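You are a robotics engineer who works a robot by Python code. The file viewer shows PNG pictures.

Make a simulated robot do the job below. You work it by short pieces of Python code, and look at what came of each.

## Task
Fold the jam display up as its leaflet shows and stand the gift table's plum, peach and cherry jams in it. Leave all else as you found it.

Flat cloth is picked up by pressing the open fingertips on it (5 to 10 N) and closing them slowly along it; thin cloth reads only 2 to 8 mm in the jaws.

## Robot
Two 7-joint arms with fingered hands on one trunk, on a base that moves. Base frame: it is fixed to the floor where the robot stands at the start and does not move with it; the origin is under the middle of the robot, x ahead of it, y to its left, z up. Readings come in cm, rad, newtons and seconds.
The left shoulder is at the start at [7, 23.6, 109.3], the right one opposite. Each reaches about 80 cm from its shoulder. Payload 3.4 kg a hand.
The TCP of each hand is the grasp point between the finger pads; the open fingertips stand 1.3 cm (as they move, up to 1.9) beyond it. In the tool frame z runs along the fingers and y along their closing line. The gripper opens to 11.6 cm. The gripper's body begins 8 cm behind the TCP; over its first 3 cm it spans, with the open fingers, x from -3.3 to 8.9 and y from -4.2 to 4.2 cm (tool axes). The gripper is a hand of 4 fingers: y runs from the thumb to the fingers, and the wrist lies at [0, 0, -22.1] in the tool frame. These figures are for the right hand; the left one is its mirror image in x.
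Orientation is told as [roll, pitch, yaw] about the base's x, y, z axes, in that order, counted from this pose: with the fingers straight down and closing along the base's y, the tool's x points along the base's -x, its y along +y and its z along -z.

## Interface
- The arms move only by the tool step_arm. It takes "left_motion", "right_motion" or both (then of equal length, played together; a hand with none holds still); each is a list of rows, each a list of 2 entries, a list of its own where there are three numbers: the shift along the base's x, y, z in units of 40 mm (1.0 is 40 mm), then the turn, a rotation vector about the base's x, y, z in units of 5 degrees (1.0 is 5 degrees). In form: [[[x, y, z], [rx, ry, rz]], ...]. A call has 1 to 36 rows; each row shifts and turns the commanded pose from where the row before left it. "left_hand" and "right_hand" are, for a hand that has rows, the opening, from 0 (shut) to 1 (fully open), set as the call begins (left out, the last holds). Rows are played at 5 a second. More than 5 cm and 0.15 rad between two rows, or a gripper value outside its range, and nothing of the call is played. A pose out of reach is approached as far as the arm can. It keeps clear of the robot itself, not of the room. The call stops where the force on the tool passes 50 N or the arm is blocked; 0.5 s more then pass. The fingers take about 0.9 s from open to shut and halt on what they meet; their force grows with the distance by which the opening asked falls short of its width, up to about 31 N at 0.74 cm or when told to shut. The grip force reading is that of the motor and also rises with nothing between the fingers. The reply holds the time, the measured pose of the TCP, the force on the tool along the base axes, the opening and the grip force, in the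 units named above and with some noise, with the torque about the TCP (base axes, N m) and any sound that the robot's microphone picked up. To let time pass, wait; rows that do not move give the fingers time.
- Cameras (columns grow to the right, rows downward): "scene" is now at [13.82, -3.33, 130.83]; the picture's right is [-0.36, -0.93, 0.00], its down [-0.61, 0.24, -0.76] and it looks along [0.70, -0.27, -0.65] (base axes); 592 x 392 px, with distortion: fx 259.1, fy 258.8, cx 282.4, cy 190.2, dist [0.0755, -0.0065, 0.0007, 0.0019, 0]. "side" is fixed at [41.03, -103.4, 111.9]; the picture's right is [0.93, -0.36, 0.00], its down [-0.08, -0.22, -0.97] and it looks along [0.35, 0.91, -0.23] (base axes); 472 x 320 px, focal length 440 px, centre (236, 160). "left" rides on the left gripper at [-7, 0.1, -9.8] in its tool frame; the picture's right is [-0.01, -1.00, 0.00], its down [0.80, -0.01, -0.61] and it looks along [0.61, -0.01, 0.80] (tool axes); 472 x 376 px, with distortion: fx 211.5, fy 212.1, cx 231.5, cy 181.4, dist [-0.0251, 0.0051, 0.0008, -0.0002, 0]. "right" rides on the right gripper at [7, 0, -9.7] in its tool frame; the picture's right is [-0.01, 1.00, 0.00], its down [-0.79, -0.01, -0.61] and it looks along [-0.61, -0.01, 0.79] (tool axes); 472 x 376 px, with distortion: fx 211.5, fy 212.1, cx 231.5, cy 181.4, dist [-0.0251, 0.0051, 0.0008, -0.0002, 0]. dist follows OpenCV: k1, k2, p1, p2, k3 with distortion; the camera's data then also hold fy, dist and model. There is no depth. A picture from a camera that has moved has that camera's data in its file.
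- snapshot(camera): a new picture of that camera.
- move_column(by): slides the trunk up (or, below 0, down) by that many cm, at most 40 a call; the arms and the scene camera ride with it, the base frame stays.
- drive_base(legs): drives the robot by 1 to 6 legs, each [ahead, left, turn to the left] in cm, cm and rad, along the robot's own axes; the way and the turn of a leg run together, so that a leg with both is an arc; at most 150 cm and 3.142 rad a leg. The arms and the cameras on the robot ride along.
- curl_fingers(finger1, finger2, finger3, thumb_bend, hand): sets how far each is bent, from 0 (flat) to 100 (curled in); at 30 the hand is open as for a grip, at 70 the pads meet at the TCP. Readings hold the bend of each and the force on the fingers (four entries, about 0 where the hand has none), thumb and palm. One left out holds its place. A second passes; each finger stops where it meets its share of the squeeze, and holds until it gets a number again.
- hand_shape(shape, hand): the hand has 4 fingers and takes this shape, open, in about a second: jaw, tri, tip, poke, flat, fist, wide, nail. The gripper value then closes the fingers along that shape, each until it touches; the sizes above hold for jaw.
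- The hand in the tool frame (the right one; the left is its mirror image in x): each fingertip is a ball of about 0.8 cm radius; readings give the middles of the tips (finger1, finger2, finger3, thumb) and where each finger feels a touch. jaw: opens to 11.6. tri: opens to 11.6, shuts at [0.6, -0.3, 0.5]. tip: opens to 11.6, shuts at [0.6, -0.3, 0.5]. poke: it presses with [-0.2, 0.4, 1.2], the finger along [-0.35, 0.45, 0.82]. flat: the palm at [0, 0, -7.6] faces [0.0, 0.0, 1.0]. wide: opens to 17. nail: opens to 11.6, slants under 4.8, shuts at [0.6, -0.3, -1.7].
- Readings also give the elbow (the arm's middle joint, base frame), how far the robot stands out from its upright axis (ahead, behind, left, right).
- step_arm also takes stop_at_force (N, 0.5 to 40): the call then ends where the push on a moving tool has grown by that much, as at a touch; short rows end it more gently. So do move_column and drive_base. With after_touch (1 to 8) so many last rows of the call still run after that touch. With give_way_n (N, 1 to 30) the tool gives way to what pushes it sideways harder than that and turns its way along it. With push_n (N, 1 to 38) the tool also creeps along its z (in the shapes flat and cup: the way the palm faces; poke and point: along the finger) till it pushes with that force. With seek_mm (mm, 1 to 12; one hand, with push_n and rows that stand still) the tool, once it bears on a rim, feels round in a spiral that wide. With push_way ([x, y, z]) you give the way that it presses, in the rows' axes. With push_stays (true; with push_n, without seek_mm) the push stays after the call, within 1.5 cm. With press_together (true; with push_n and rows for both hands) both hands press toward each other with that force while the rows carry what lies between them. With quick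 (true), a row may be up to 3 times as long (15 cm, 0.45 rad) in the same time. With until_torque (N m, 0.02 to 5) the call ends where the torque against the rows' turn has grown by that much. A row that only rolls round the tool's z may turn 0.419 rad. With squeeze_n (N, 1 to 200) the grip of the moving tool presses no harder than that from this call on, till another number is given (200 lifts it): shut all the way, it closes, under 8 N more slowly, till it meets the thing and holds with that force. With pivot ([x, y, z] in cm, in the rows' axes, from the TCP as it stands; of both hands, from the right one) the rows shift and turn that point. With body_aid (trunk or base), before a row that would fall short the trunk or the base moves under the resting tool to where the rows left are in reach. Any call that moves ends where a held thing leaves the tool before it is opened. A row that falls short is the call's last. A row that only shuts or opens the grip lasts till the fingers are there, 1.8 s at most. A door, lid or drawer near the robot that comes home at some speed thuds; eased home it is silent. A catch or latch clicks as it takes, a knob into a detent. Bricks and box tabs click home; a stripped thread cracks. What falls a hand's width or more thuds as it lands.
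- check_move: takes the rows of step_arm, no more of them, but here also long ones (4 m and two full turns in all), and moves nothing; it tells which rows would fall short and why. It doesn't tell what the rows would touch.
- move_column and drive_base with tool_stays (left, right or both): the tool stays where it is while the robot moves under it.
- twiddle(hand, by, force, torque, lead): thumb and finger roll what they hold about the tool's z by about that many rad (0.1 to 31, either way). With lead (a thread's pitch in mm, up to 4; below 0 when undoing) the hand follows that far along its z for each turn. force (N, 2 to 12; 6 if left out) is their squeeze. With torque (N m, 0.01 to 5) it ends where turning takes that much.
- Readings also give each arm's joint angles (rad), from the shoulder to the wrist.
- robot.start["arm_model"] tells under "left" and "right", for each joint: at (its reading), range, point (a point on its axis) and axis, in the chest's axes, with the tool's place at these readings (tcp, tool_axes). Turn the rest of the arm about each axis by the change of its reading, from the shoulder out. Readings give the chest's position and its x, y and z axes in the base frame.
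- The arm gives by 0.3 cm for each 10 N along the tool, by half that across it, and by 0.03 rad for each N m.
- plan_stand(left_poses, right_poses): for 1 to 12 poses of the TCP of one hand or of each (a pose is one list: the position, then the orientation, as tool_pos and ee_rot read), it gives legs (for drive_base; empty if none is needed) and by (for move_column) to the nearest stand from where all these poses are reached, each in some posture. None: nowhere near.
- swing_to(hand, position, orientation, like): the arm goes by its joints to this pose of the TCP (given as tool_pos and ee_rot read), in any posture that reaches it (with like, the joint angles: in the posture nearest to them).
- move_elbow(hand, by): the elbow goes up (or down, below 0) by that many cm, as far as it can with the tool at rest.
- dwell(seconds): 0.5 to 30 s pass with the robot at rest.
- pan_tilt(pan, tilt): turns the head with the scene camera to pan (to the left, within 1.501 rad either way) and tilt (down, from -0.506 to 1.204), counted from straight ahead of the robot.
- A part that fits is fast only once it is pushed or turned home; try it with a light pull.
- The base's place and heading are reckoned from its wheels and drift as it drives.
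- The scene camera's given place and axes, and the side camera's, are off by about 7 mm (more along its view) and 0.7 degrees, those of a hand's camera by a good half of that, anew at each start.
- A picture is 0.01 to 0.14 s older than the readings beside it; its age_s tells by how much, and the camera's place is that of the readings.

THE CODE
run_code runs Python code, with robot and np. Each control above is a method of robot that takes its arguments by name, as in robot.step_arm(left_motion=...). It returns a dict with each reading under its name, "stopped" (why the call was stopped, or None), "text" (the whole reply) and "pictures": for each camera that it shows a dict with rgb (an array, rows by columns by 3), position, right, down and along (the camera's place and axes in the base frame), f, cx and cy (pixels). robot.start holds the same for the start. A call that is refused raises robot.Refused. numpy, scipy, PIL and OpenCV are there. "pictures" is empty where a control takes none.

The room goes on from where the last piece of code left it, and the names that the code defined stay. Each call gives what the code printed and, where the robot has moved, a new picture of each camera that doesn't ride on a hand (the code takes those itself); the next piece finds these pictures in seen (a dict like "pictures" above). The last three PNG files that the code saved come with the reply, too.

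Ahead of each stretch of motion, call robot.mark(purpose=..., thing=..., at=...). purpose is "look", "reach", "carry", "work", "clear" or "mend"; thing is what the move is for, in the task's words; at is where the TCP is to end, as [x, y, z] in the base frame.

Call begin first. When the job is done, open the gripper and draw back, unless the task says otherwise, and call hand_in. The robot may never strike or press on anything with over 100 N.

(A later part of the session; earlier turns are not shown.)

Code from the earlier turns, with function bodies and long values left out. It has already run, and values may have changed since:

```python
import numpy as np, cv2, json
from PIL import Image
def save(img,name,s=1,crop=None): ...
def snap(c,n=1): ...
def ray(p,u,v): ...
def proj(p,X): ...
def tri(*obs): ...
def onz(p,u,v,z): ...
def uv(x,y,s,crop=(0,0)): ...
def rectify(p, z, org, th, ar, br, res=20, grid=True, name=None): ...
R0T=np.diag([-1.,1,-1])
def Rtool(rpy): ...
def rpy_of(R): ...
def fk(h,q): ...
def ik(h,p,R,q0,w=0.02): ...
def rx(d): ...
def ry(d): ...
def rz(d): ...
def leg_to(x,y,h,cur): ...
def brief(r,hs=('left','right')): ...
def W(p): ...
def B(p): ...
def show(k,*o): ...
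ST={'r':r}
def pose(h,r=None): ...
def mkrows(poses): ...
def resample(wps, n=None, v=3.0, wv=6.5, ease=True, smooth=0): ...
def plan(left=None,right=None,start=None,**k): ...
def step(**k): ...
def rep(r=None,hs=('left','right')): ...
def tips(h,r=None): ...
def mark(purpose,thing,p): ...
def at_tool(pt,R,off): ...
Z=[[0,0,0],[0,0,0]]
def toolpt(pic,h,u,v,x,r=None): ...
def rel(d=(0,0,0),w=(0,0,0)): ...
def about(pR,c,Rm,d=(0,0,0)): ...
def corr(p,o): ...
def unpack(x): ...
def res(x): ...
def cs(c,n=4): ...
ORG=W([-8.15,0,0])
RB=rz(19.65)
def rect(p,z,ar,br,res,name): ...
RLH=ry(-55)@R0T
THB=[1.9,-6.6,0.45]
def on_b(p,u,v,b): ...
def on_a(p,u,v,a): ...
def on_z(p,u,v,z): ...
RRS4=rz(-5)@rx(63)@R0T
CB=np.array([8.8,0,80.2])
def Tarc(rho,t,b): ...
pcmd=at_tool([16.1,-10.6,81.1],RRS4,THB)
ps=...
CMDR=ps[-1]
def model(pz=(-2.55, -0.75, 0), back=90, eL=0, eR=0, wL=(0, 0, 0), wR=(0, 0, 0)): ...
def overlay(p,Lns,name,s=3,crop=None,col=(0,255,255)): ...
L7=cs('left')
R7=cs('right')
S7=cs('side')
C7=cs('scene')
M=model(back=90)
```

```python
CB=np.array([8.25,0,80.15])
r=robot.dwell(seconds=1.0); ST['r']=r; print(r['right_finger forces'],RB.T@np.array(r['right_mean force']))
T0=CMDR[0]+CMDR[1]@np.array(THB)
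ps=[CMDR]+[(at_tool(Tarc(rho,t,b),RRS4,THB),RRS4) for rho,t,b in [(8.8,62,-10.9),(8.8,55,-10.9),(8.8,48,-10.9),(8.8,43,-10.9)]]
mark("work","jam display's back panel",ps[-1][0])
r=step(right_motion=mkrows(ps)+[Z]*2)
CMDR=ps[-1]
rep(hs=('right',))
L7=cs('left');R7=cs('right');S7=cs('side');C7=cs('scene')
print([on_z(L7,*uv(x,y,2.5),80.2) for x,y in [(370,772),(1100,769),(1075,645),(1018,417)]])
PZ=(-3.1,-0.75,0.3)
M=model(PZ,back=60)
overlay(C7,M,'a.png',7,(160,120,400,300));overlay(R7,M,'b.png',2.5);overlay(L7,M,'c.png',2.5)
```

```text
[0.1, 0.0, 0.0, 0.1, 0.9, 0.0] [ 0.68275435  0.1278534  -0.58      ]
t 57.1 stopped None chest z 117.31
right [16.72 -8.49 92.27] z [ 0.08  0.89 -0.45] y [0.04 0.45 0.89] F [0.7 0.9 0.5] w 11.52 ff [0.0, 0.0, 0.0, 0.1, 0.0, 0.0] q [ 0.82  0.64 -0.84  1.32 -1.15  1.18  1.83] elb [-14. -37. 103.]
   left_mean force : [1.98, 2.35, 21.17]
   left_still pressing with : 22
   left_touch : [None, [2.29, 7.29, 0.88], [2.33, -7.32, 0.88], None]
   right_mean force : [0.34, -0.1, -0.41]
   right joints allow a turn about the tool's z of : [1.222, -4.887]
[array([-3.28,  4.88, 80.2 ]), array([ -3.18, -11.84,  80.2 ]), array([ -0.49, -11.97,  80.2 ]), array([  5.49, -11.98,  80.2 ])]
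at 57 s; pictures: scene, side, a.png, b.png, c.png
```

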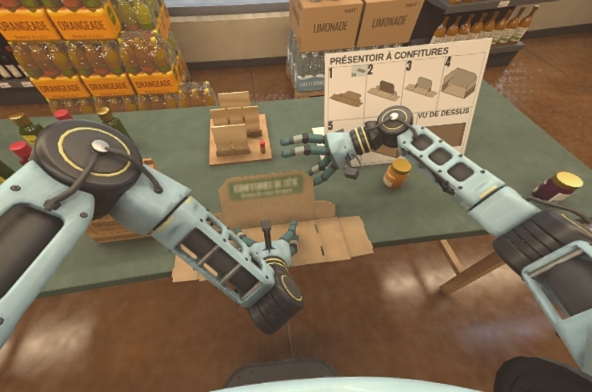

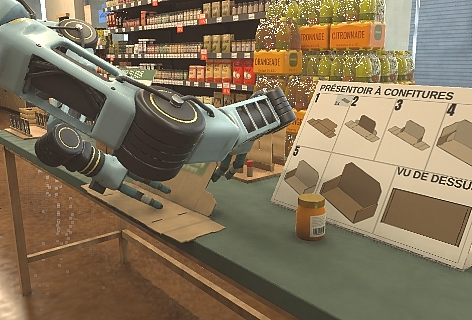

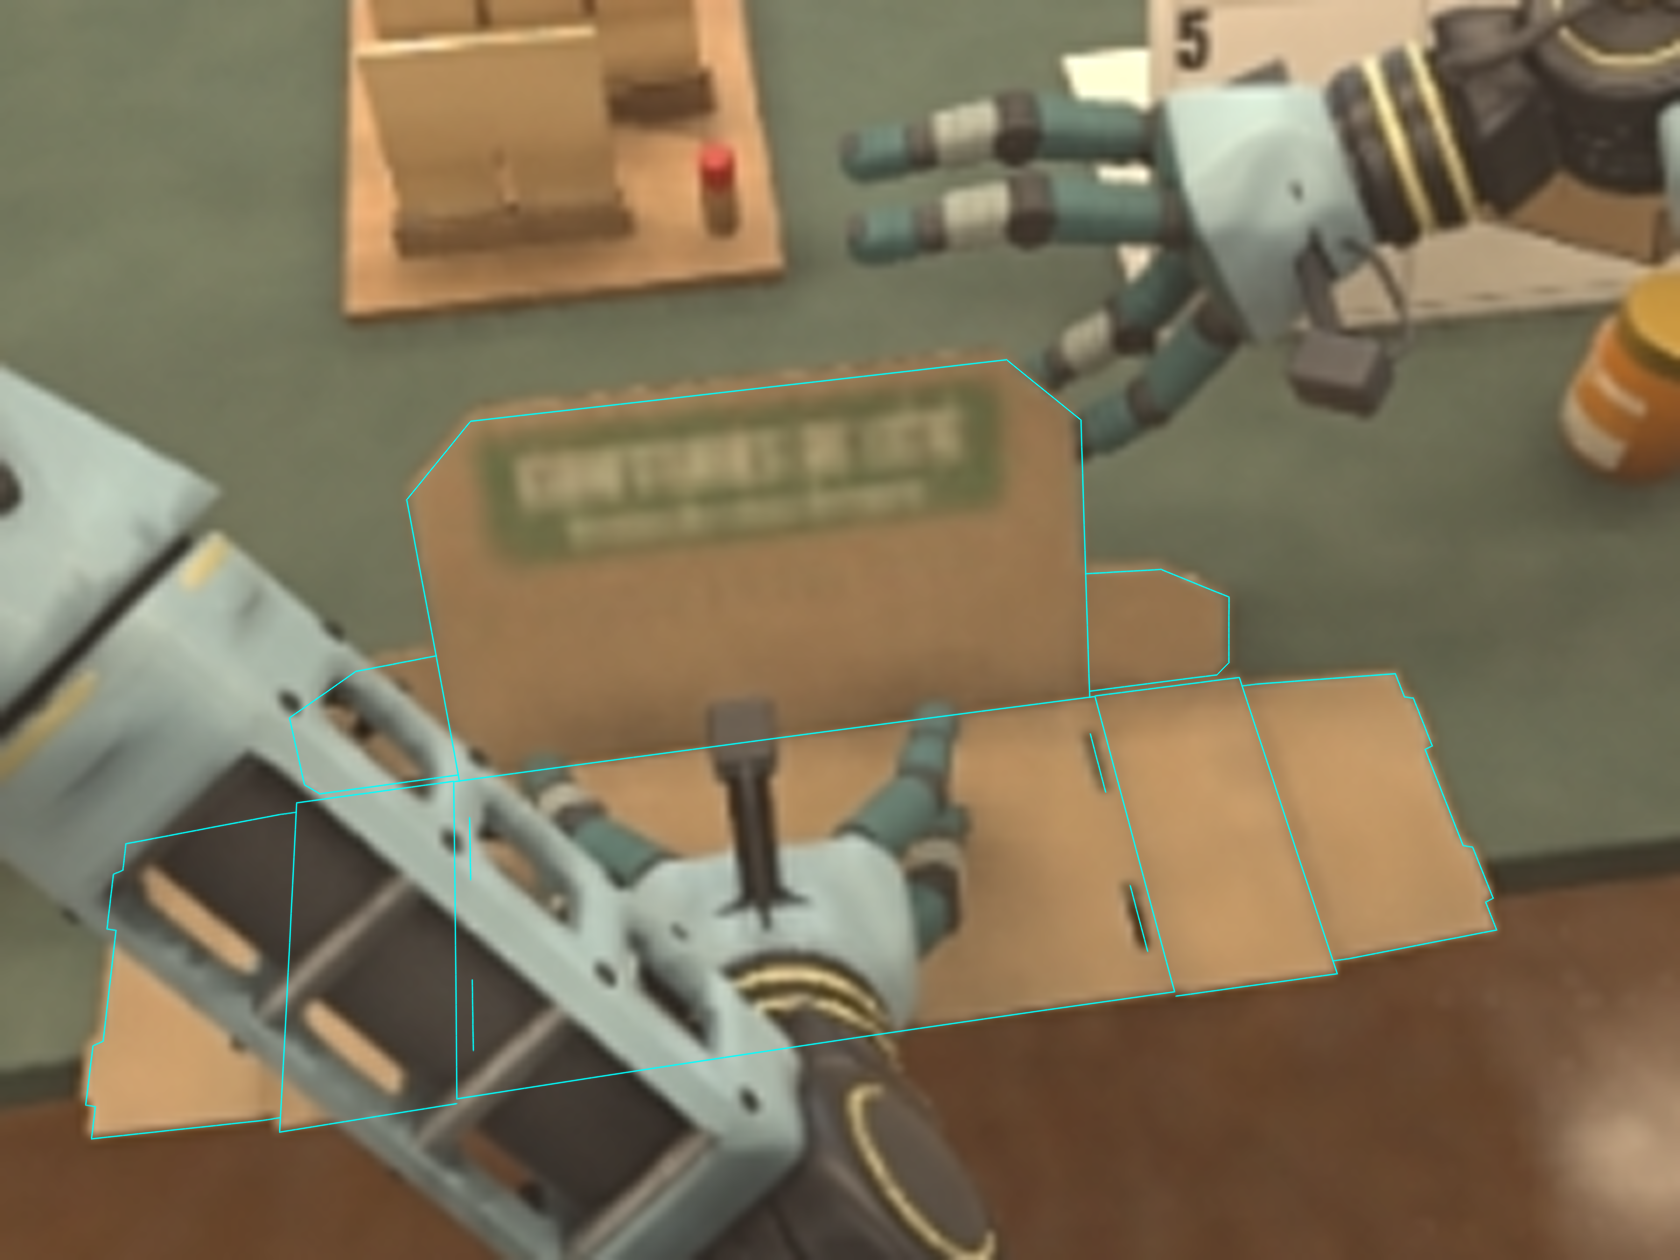

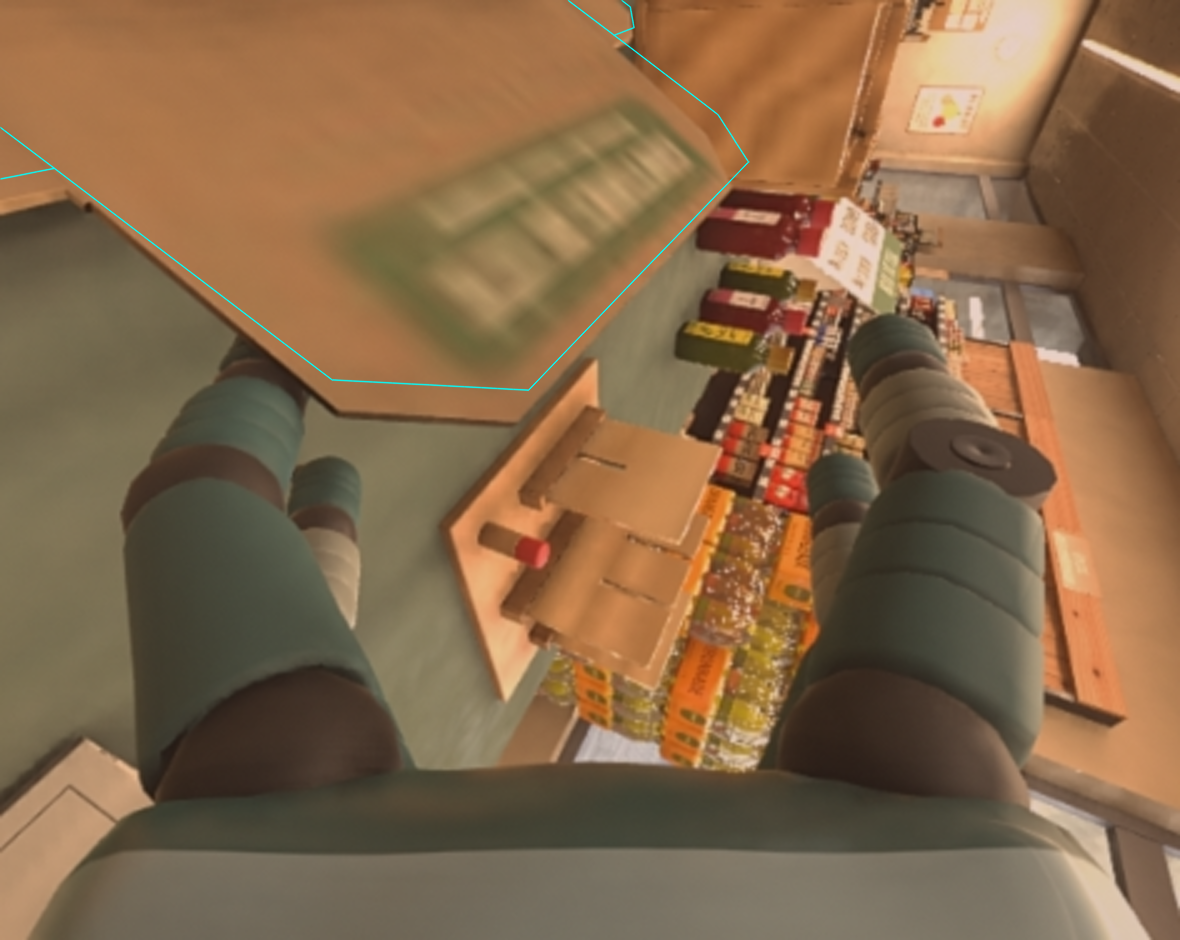

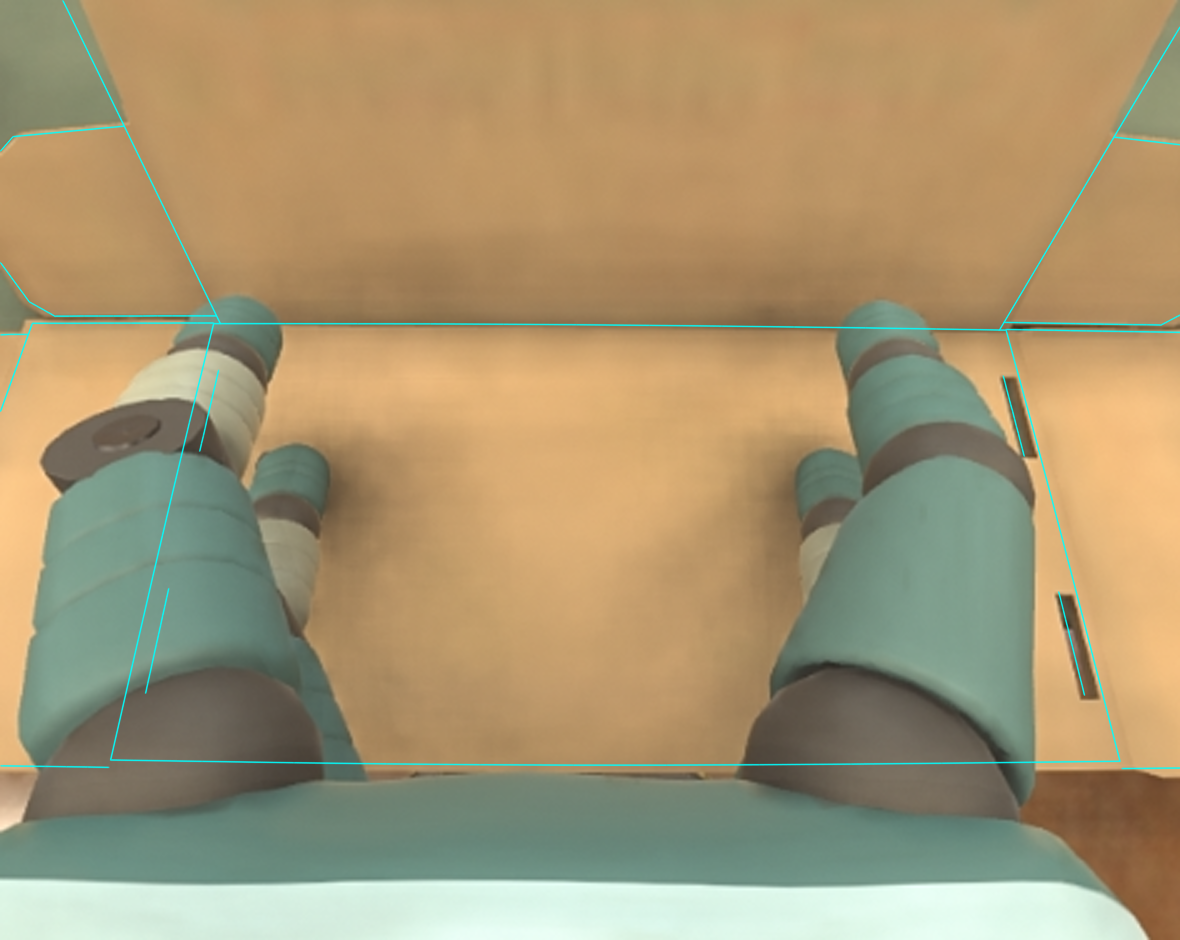

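```python
RLH2=ry(-80)@R0T
P0=pose('left')
wl=[(P0[0]+[-0.2,0,1.2],RLH),(np.array([1.6,1.2,84.2]),ry(-76)@R0T),(np.array([1.4,1.2,83.9]),RLH2)]
m=plan(left=wl,n=7)
c=robot.check_move(**m);print(c['text'])
mark("work","jam display",[1.4,1.2,82.9])
r=step(**m); rep(hs=('left',)); print(tips('left').round(2))
r=step(left_motion=[Z]*10,push_n=25,push_way=[0,0,-1],push_stays=True)
rep(hs=('left',)); print(tips('left').round(2))
L7=cs('left');R7=cs('right');S7=cs('side');C7=cs('scene')
M=model(PZ,back=57)
overlay(C7,M,'a.png',7,(160,120,400,300));overlay(L7,M,'c.png',2.5)
```

```text
every row is in reach
left fingertips at the last pose, as now bent (base frame): [[51.7, -0.9, 85.2], [50.9, -1.2, 81.4], [55.4, -13.6, 81.4], [56.1, -13.4, 85.1]]
t 59.0 stopped None chest z 117.21
left [ 1.49  1.07 83.53] z [ 0.98  0.   -0.21] y [-0.    1.    0.01] F [-0.2  0.2  1.3] w 11.6 ff [0.0, 0.0, 0.0, 0.0, 0.0, 0.1] q [ 1.42 -0.33 -2.55  1.88 -2.75  2.02  1.14] elb [ -4.  14. 111.]
   left joints allow a turn about the tool's z of : [4.014, -1.745]
[[ 2.36  7.7  85.36]
 [ 1.5   7.66 81.68]
 [ 1.59 -5.58 81.55]
 [ 2.42 -5.53 85.25]]
t 61.2 stopped None chest z 117.17
left [ 1.55  0.99 82.78] z [ 0.98  0.01 -0.2 ] y [-0.01  1.    0.  ] F [ 1.5  0.2 23.3] w 11.55 ff [0.0, 11.0, 12.1, 0.0, 0.0, 0.1] q [ 1.38 -0.33 -2.57  1.83 -2.77  2.02  1.14] elb [ -5.  14. 110.]
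   left_mean force : [0.52, 0.79, 19.65]
   left_still pressing with : 25
   left_touch : [None, [2.37, 6.9, 0.7], [2.43, -6.91, 0.73], None]
   right_mean force : [0.36, -0.22, 0.0]
   left joints allow a turn about the tool's z of : [4.014, -1.745]
[[ 2.39  7.64 84.58]
 [ 1.56  7.57 80.9 ]
 [ 1.6  -5.65 80.88]
 [ 2.48 -5.59 84.54]]
at 61 s; pictures: scene, side, a.png, c.png
```

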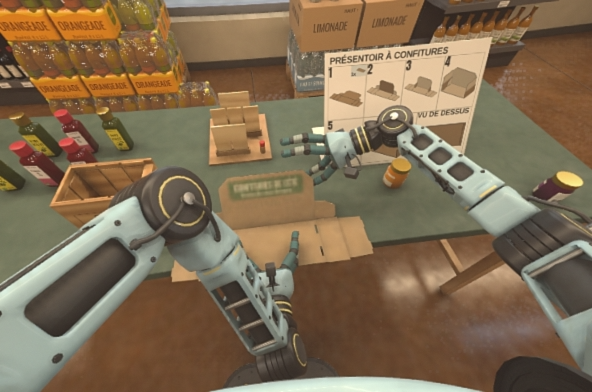

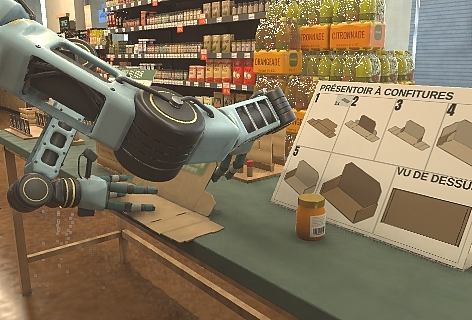

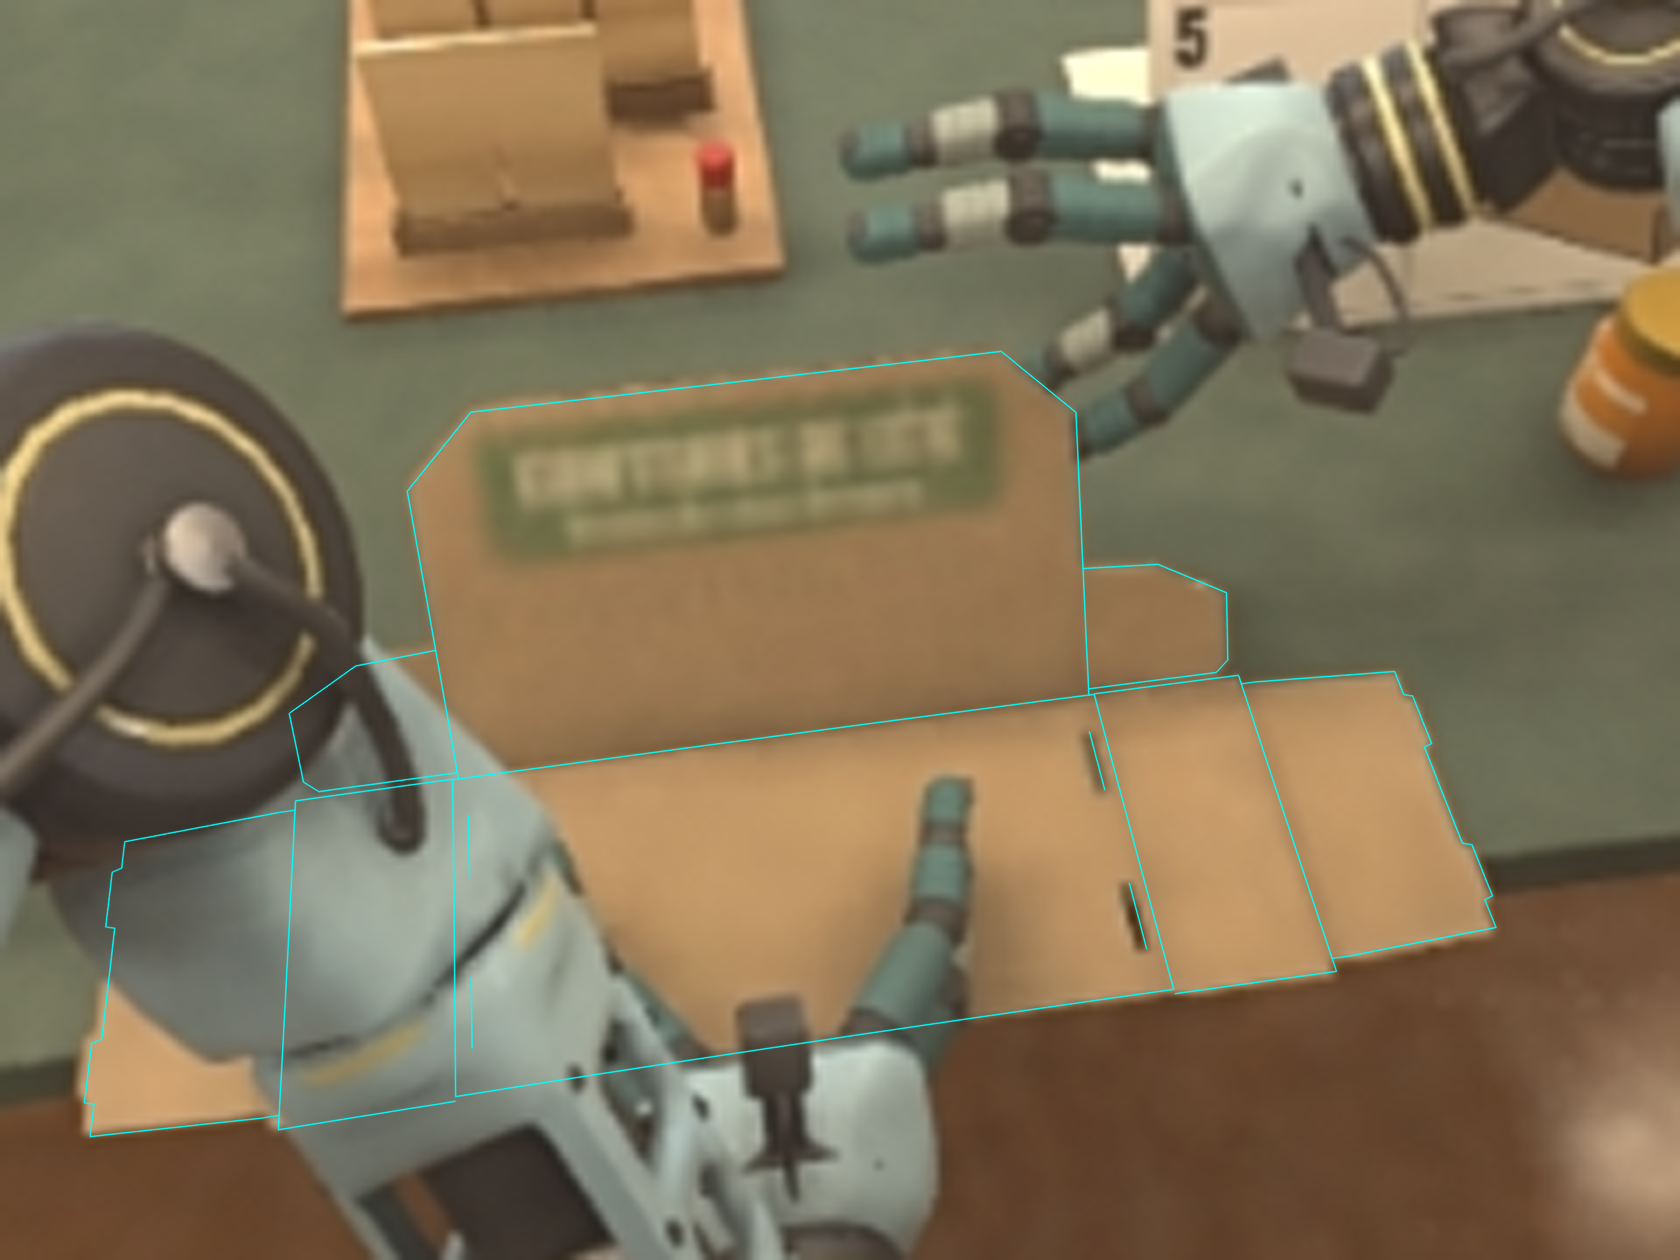

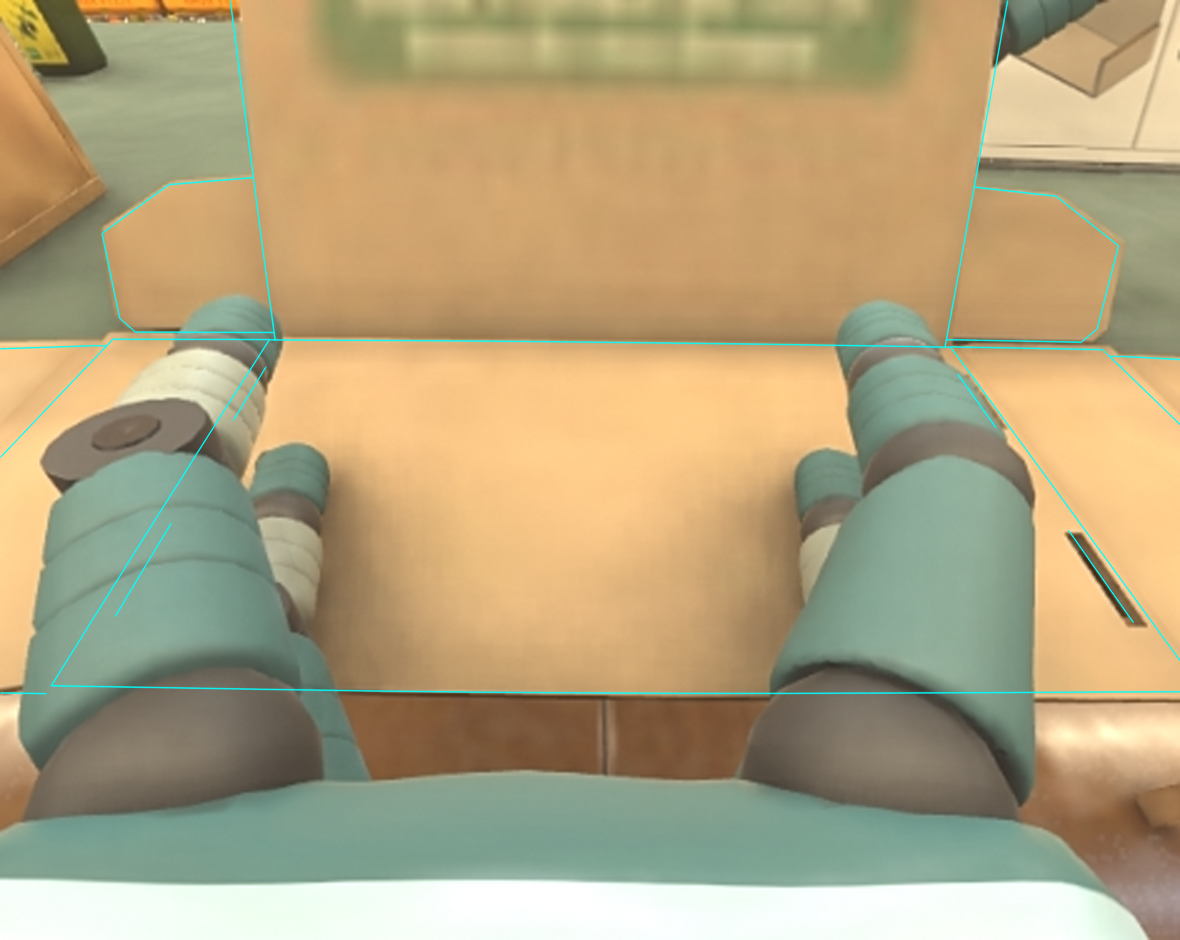

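```python
ps=[CMDR]+[(at_tool(Tarc(9,t,-10.9+min(1,(t-43)/45)*1.0),RRS4,THB),RRS4) for t in [48,57,68,79,90,100,110,118,124,128]]
mark("work","jam display's back panel",ps[-1][0])
r=step(right_motion=mkrows(ps)+[Z]*3)
CMDR=ps[-1]
rep(); print(tips('left').round(2),tips('right').round(2))
L7=cs('left');R7=cs('right');S7=cs('side');C7=cs('scene')
M=model(PZ,back=134)
overlay(C7,M,'a.png',7,(160,120,400,300));overlay(S7,M,'b.png',6,(70,110,300,260));overlay(L7,M,'c.png',2.5)
```

```text
t 64.2 stopped None chest z 117.21
left [ 1.53  1.02 82.79] z [ 0.98  0.   -0.2 ] y [-0.  1.  0.] F [-0.3  1.4 24.7] w 11.61 ff [0.1, 11.4, 13.1, 0.1, 0.1, 0.1] q [ 1.36 -0.3  -2.55  1.83 -2.81  2.02  1.11] elb [ -4.  15. 110.]
right [ 4.67 -7.48 93.34] z [ 0.08  0.89 -0.45] y [0.04 0.45 0.89] F [2.7 0.  2. ] w 11.46 ff [0.0, 0.1, 0.1, 0.0, 2.3, 0.0] q [ 0.55  0.99 -0.8   1.93 -1.14  0.93  2.  ] elb [-22. -44. 104.]
   left_mean force : [-0.05, 0.24, 25.22]
   left_still pressing with : 25
   left_touch : [None, [2.37, 6.92, 0.68], [2.33, -6.93, 0.71], None]
   right_mean force : [1.53, 0.97, 0.95]
   right_touch : [None, None, None, [2.46, -7.2, 0.93]]
   right joints allow a turn about the tool's z of : [1.047, -5.061]
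[[ 2.38  7.67 84.59]
 [ 1.55  7.6  80.9 ]
 [ 1.56 -5.62 80.89]
 [ 2.45 -5.56 84.56]] [[  3.04  -3.81  98.97]
 [  6.84  -4.2   98.97]
 [  6.35 -10.18  87.25]
 [  2.58  -9.83  87.34]]
at 64 s; pictures: scene, side, a.png, b.png, c.png
```

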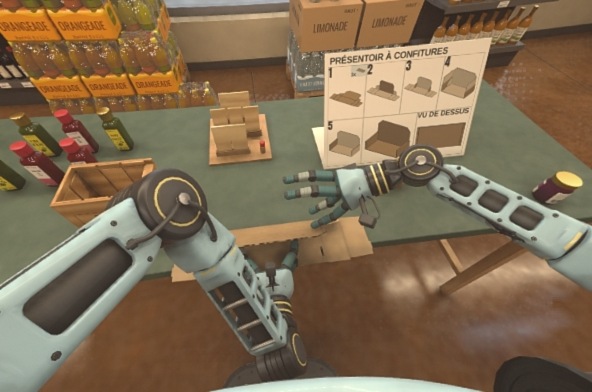

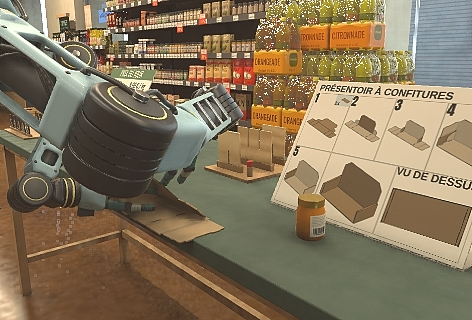

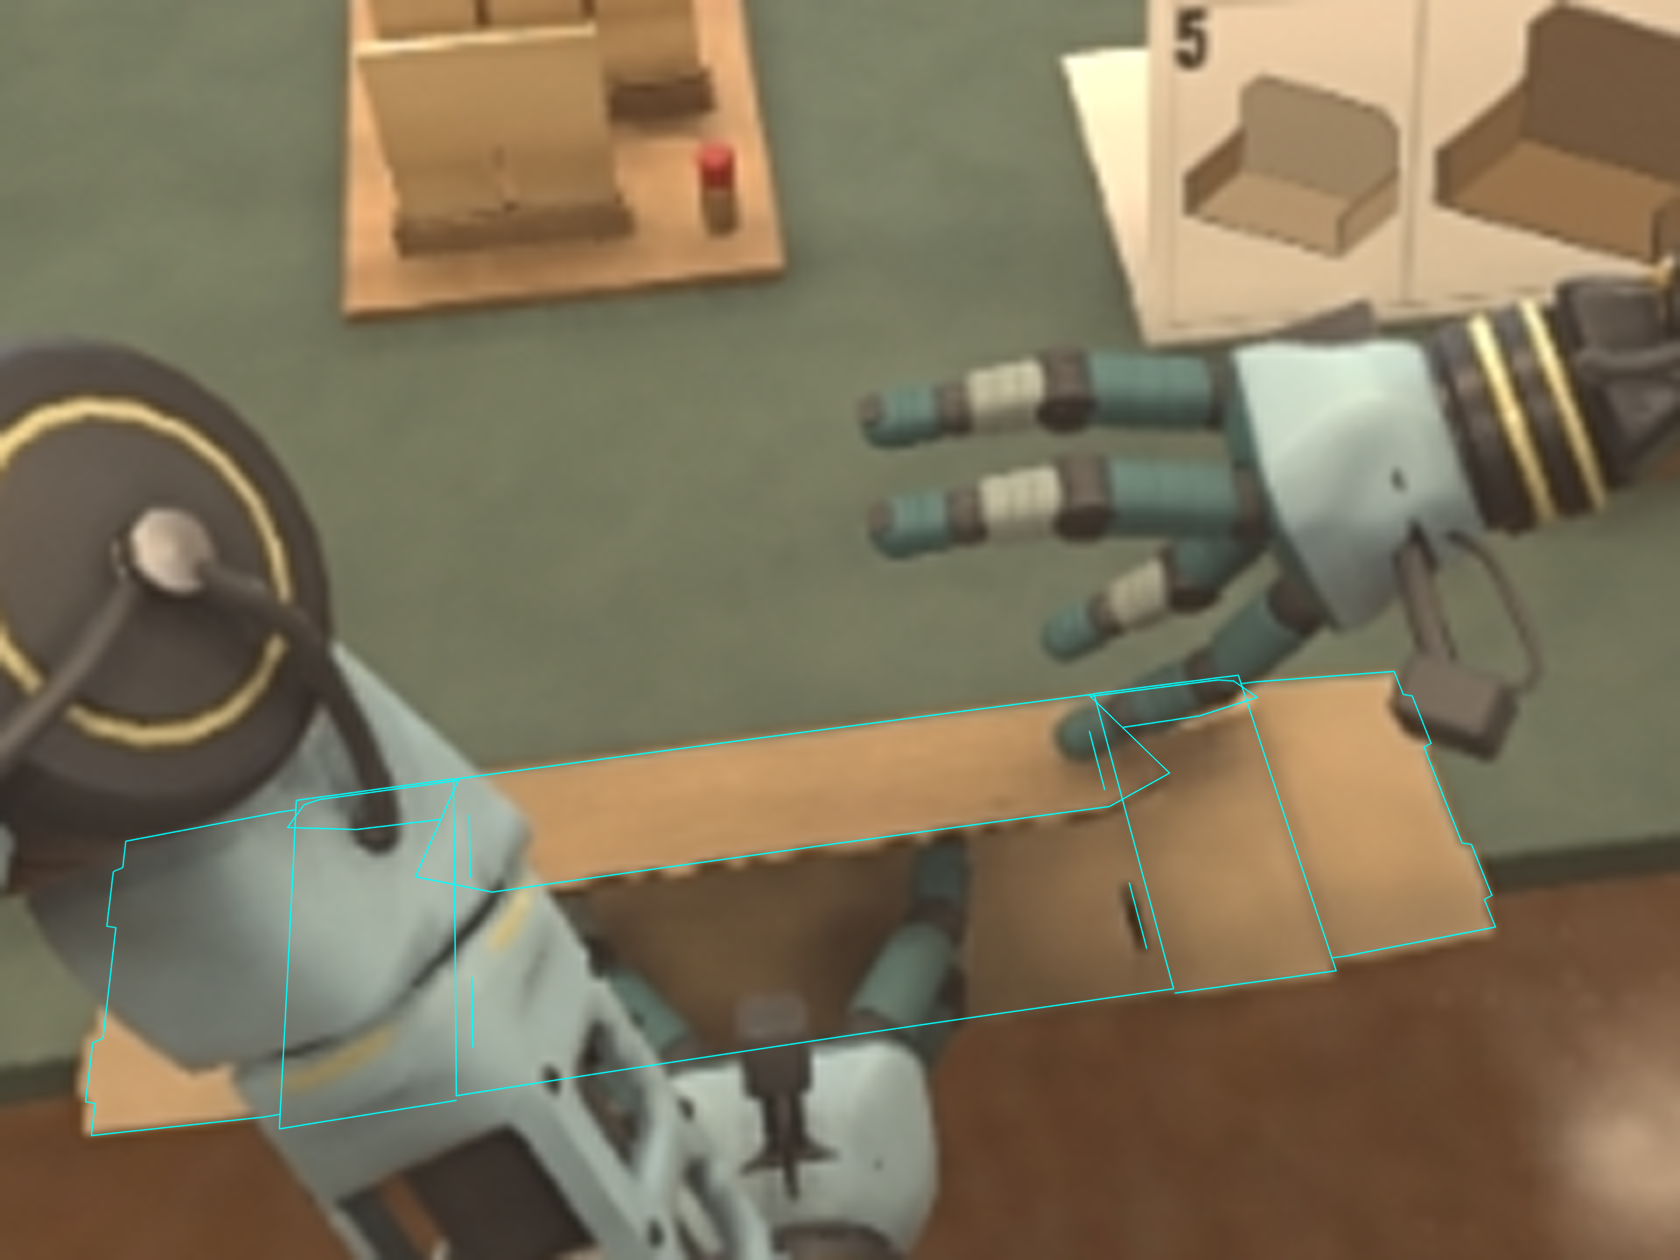

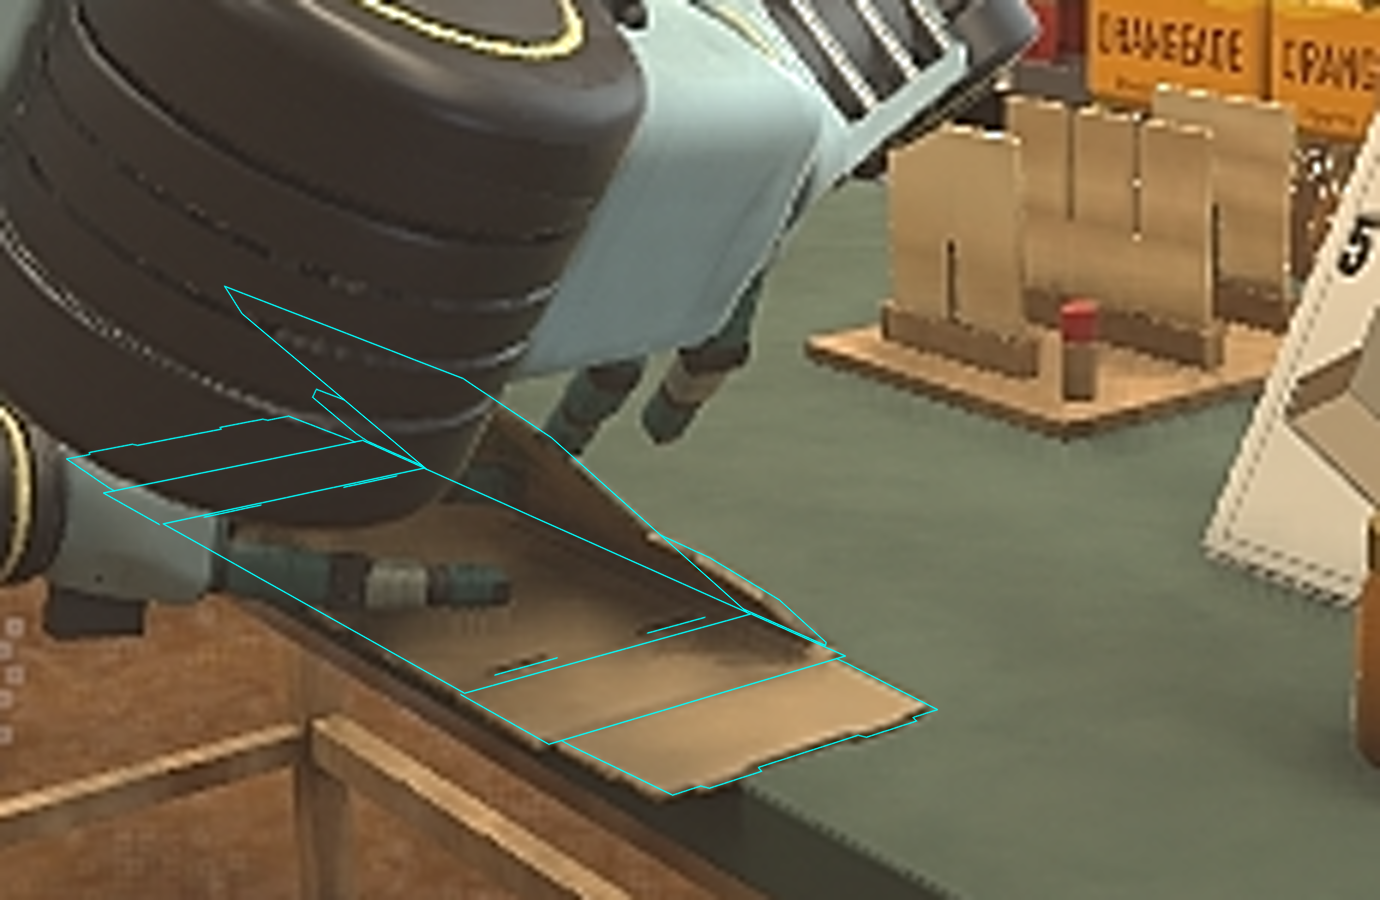

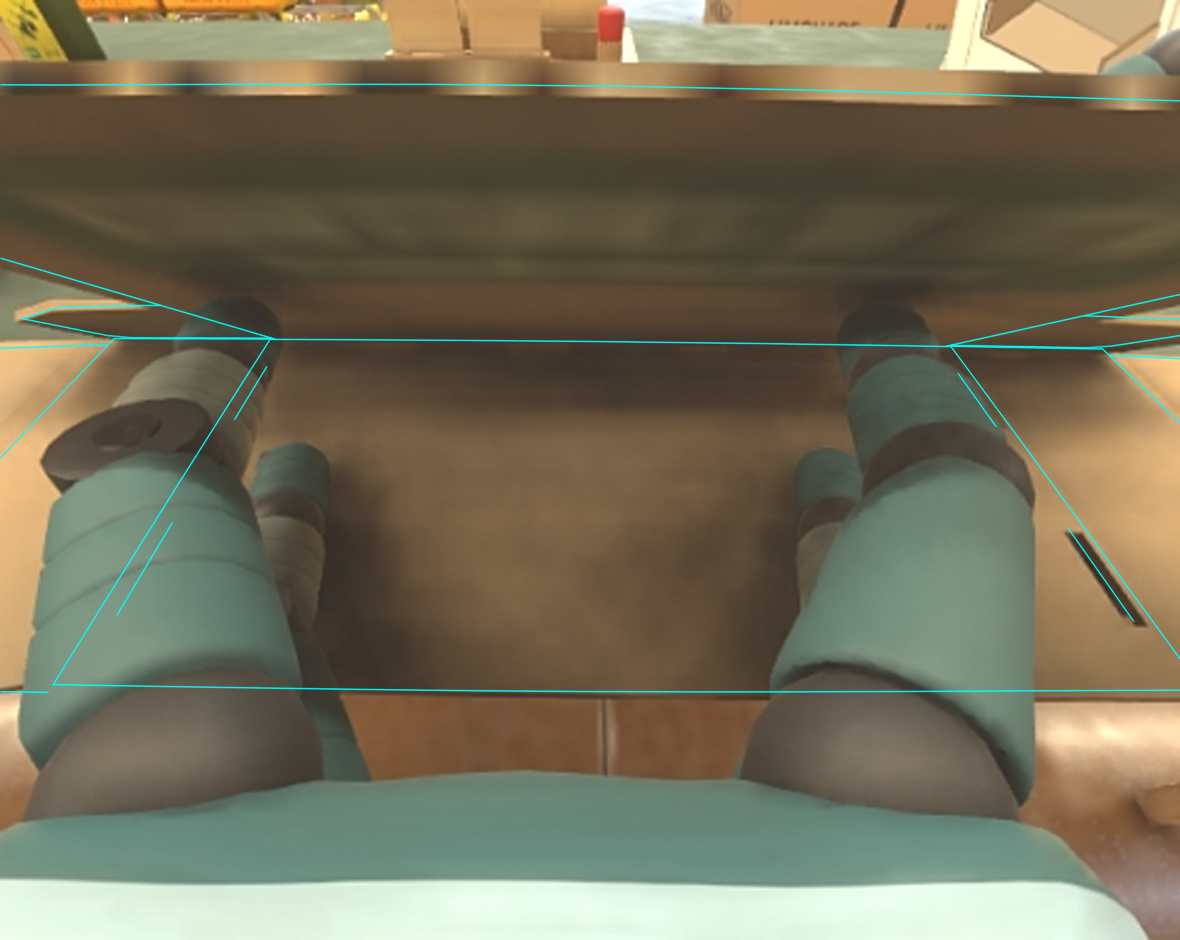

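```python
ps=[CMDR]+[(at_tool(Tarc(rho,t,b),RRS4,THB),RRS4) for rho,t,b in [(9,124,-9.9),(9,115,-9.9),(9,104,-9.9),(9,93,-9.9),(9,83,-10.0),(8.8,74,-10.4),(8.4,66,-11.2),(8.1,62,-11.8)]]
mark("reach","jam display's right ear",ps[-1][0])
r=step(right_motion=mkrows(ps)+[Z]*2)
CMDR=ps[-1]
rep(hs=('right',)); print(tips('right').round(2))
L7=cs('left');R7=cs('right');S7=cs('side');C7=cs('scene')
PZ=(-3.2,-0.7,0.3)
M=model(PZ,back=87)
overlay(C7,M,'a.png',7,(160,120,400,300));overlay(R7,M,'b.png',2.5);overlay(L7,M,'c.png',2.5)
```

```text
t 66.3 stopped None chest z 117.21
right [14.06 -9.46 93.28] z [ 0.08  0.89 -0.45] y [0.04 0.45 0.89] F [ 0.3 -0.2  0.8] w 11.58 ff [0.0, 0.0, 0.0, 0.0, 0.1, 0.0] q [ 0.77  0.75 -0.83  1.48 -1.12  1.14  1.88] elb [-16. -40. 103.]
   left_mean force : [-0.2, 0.59, 24.21]
   left_still pressing with : 25
   left_touch : [None, [2.39, 6.9, 0.6], [2.42, -6.92, 0.78], None]
   right_mean force : [-0.01, -0.25, -0.28]
   right joints allow a turn about the tool's z of : [1.222, -4.887]
[[ 12.44  -5.79  98.92]
 [ 16.24  -6.18  98.9 ]
 [ 15.73 -12.16  87.18]
 [ 12.05 -11.84  87.16]]
at 66 s; pictures: scene, side, a.png, b.png, c.png
```

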